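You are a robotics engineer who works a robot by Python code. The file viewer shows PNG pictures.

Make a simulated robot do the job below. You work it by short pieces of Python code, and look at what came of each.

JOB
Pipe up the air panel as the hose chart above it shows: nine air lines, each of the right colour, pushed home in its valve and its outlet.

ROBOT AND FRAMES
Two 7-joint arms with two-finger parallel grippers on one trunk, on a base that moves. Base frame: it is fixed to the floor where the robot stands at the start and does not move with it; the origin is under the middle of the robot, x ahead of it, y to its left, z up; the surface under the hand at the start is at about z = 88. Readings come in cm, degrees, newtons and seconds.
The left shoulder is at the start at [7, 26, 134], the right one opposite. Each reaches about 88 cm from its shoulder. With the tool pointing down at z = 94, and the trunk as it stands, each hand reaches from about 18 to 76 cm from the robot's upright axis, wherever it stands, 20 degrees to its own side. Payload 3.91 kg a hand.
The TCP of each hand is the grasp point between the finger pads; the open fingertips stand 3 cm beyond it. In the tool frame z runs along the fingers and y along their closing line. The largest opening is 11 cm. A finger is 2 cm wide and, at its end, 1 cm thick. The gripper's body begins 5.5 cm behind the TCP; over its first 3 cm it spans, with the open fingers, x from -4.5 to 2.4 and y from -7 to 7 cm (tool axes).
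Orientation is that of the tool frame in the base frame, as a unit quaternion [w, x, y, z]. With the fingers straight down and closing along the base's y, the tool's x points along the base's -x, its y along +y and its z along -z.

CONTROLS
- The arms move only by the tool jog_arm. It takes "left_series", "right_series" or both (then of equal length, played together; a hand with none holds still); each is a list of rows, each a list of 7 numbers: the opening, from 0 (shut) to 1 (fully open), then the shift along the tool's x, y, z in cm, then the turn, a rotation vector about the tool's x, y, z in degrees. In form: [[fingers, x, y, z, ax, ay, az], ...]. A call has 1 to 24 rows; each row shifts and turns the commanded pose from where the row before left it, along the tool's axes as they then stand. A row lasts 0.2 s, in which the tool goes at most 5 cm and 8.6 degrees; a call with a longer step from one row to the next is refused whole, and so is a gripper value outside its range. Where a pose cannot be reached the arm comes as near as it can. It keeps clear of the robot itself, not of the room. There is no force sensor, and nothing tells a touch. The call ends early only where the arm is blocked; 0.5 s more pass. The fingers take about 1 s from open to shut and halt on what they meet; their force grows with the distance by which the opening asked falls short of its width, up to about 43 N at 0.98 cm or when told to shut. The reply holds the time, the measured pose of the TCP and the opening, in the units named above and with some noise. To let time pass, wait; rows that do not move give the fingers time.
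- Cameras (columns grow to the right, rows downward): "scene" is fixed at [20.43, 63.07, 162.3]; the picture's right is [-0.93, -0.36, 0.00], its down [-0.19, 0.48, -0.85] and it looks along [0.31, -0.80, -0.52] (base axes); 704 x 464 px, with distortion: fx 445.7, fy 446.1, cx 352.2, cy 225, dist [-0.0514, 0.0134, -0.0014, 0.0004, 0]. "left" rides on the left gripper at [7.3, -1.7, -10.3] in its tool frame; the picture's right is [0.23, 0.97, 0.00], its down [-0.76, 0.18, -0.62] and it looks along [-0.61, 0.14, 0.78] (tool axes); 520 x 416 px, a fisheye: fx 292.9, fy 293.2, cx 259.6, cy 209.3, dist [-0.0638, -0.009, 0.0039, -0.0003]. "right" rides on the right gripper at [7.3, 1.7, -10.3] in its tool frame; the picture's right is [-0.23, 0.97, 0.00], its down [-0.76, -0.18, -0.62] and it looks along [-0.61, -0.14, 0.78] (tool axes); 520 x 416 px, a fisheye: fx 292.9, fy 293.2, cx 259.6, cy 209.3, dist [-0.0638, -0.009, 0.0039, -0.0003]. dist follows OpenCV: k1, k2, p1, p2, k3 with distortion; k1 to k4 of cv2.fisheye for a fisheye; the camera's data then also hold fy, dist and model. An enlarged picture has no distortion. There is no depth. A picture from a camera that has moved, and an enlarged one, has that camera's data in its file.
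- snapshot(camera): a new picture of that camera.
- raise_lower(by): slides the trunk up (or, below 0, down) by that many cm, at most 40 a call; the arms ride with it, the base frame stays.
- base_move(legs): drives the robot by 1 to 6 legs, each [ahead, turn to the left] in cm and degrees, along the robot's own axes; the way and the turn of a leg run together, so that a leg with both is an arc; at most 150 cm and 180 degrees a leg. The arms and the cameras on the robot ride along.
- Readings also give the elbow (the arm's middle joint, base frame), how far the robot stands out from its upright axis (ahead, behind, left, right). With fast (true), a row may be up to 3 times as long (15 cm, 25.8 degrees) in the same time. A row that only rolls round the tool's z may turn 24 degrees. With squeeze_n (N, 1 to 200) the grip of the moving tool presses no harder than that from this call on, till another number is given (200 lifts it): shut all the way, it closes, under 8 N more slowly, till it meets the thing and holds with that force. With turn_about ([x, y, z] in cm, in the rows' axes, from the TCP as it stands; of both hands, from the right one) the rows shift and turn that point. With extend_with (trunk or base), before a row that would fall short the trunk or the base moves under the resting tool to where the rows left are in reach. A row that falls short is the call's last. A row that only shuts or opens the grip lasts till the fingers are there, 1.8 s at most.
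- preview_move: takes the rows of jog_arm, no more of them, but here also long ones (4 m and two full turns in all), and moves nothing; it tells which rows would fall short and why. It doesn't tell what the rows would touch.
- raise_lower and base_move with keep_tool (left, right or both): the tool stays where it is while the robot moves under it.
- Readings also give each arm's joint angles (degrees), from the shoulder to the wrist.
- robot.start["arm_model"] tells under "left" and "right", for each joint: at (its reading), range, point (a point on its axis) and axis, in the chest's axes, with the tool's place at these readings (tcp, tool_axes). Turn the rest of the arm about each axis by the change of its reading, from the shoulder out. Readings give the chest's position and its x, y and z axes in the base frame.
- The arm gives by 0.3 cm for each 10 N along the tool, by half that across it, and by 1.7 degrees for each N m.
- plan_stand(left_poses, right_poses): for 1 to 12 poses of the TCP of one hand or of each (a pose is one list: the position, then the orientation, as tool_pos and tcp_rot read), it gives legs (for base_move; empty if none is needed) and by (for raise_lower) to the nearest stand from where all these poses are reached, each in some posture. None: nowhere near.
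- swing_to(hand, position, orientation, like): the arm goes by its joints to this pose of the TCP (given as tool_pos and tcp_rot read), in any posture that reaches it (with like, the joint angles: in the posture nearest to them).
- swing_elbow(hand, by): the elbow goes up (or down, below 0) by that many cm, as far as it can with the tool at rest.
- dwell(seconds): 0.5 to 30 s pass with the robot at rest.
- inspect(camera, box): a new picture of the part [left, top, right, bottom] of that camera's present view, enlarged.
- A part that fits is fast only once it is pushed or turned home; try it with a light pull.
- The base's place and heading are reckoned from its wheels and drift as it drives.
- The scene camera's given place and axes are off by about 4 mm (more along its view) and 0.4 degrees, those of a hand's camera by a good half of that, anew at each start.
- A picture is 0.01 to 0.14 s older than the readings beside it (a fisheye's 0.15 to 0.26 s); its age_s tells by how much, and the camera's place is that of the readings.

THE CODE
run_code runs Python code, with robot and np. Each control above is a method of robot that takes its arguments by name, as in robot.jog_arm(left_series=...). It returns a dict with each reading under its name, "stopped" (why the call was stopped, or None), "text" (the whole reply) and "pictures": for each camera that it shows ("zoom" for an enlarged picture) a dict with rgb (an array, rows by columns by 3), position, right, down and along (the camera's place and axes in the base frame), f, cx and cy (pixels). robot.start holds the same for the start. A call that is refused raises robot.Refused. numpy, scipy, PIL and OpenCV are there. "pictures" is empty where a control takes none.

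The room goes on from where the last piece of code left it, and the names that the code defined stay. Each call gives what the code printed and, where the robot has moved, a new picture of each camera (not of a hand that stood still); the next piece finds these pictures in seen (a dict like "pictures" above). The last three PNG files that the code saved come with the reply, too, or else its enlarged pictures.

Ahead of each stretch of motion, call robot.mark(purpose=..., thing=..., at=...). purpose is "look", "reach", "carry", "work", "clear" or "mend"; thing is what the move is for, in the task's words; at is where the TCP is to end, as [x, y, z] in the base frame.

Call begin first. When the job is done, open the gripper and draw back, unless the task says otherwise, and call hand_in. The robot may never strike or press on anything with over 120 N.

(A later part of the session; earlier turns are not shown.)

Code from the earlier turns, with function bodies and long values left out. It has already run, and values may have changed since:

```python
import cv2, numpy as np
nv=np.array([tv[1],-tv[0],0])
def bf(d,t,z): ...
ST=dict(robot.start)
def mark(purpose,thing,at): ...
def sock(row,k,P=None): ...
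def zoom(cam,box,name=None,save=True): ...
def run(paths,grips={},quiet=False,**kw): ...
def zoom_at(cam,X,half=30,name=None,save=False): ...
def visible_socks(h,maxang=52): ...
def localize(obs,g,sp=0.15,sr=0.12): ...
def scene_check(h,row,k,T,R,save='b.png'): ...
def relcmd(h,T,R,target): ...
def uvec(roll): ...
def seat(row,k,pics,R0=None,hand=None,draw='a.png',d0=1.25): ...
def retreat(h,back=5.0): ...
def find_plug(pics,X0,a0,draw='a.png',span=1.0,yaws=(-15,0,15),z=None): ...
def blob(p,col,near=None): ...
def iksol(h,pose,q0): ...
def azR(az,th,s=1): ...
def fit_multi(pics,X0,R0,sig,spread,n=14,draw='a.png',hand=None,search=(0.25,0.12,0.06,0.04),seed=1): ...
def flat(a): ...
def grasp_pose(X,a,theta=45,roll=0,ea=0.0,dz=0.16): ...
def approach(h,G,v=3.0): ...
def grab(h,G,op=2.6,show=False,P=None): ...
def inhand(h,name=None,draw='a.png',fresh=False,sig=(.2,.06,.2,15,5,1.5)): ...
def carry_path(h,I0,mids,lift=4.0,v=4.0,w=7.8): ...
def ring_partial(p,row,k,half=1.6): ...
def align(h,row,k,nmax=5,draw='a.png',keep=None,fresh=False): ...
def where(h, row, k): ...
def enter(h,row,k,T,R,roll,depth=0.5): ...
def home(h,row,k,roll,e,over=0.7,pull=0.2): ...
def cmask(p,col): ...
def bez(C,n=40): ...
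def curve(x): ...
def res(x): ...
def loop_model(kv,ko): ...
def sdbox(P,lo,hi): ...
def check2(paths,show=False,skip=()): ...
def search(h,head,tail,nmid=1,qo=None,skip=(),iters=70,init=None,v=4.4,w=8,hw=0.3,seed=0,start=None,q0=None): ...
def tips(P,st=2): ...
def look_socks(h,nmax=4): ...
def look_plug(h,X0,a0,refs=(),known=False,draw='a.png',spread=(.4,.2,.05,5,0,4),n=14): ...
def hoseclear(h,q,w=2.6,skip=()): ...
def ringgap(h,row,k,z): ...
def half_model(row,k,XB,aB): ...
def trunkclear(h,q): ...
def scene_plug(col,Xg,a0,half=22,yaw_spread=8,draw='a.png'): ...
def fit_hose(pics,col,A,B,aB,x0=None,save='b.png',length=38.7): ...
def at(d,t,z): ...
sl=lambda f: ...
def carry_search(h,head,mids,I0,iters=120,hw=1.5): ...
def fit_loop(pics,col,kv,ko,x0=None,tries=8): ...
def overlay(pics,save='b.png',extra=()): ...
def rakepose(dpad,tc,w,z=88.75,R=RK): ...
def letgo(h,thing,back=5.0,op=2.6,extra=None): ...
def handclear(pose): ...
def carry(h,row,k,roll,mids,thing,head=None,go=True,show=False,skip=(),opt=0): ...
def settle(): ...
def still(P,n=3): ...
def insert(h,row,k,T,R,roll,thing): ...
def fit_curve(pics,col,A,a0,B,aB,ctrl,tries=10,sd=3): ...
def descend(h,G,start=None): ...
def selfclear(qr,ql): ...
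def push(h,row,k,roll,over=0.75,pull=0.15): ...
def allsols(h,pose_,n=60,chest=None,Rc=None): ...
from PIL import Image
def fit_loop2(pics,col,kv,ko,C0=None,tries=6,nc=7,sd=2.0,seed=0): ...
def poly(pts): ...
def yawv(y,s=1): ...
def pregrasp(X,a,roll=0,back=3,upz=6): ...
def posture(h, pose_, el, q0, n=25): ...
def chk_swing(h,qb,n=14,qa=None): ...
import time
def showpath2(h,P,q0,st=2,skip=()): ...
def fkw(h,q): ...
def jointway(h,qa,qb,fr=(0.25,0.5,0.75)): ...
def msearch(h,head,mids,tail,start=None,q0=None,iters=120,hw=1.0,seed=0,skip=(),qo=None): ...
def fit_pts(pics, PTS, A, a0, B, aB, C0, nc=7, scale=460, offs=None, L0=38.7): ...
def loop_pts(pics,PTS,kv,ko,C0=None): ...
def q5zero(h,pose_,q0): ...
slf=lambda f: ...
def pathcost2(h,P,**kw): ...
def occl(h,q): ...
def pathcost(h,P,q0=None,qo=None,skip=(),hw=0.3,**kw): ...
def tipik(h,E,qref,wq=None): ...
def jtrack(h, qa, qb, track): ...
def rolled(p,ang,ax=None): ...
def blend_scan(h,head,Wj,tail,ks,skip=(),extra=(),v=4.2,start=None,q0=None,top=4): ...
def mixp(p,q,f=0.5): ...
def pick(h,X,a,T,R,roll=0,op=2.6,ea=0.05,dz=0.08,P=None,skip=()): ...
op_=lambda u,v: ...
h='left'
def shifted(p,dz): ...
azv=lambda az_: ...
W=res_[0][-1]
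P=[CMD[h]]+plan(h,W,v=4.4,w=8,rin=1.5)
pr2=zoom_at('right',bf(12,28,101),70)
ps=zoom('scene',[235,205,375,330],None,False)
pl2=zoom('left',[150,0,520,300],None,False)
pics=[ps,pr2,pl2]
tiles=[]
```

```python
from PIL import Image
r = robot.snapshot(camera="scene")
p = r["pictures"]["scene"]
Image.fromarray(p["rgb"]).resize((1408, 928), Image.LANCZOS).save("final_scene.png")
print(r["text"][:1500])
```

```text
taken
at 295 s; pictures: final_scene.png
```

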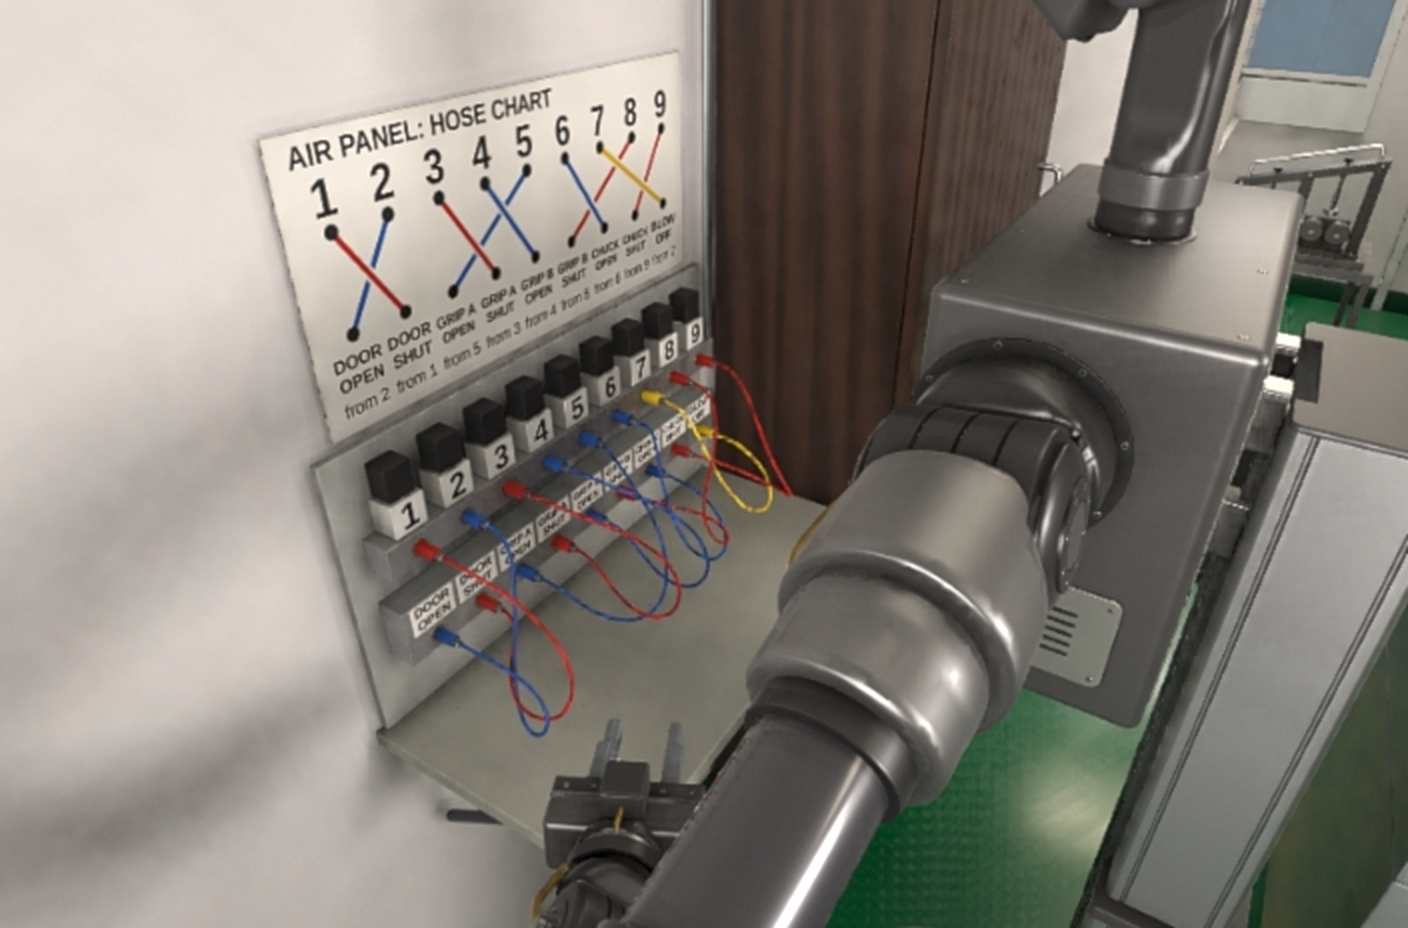

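Request:
hand_in()

```text
Handed in.
```

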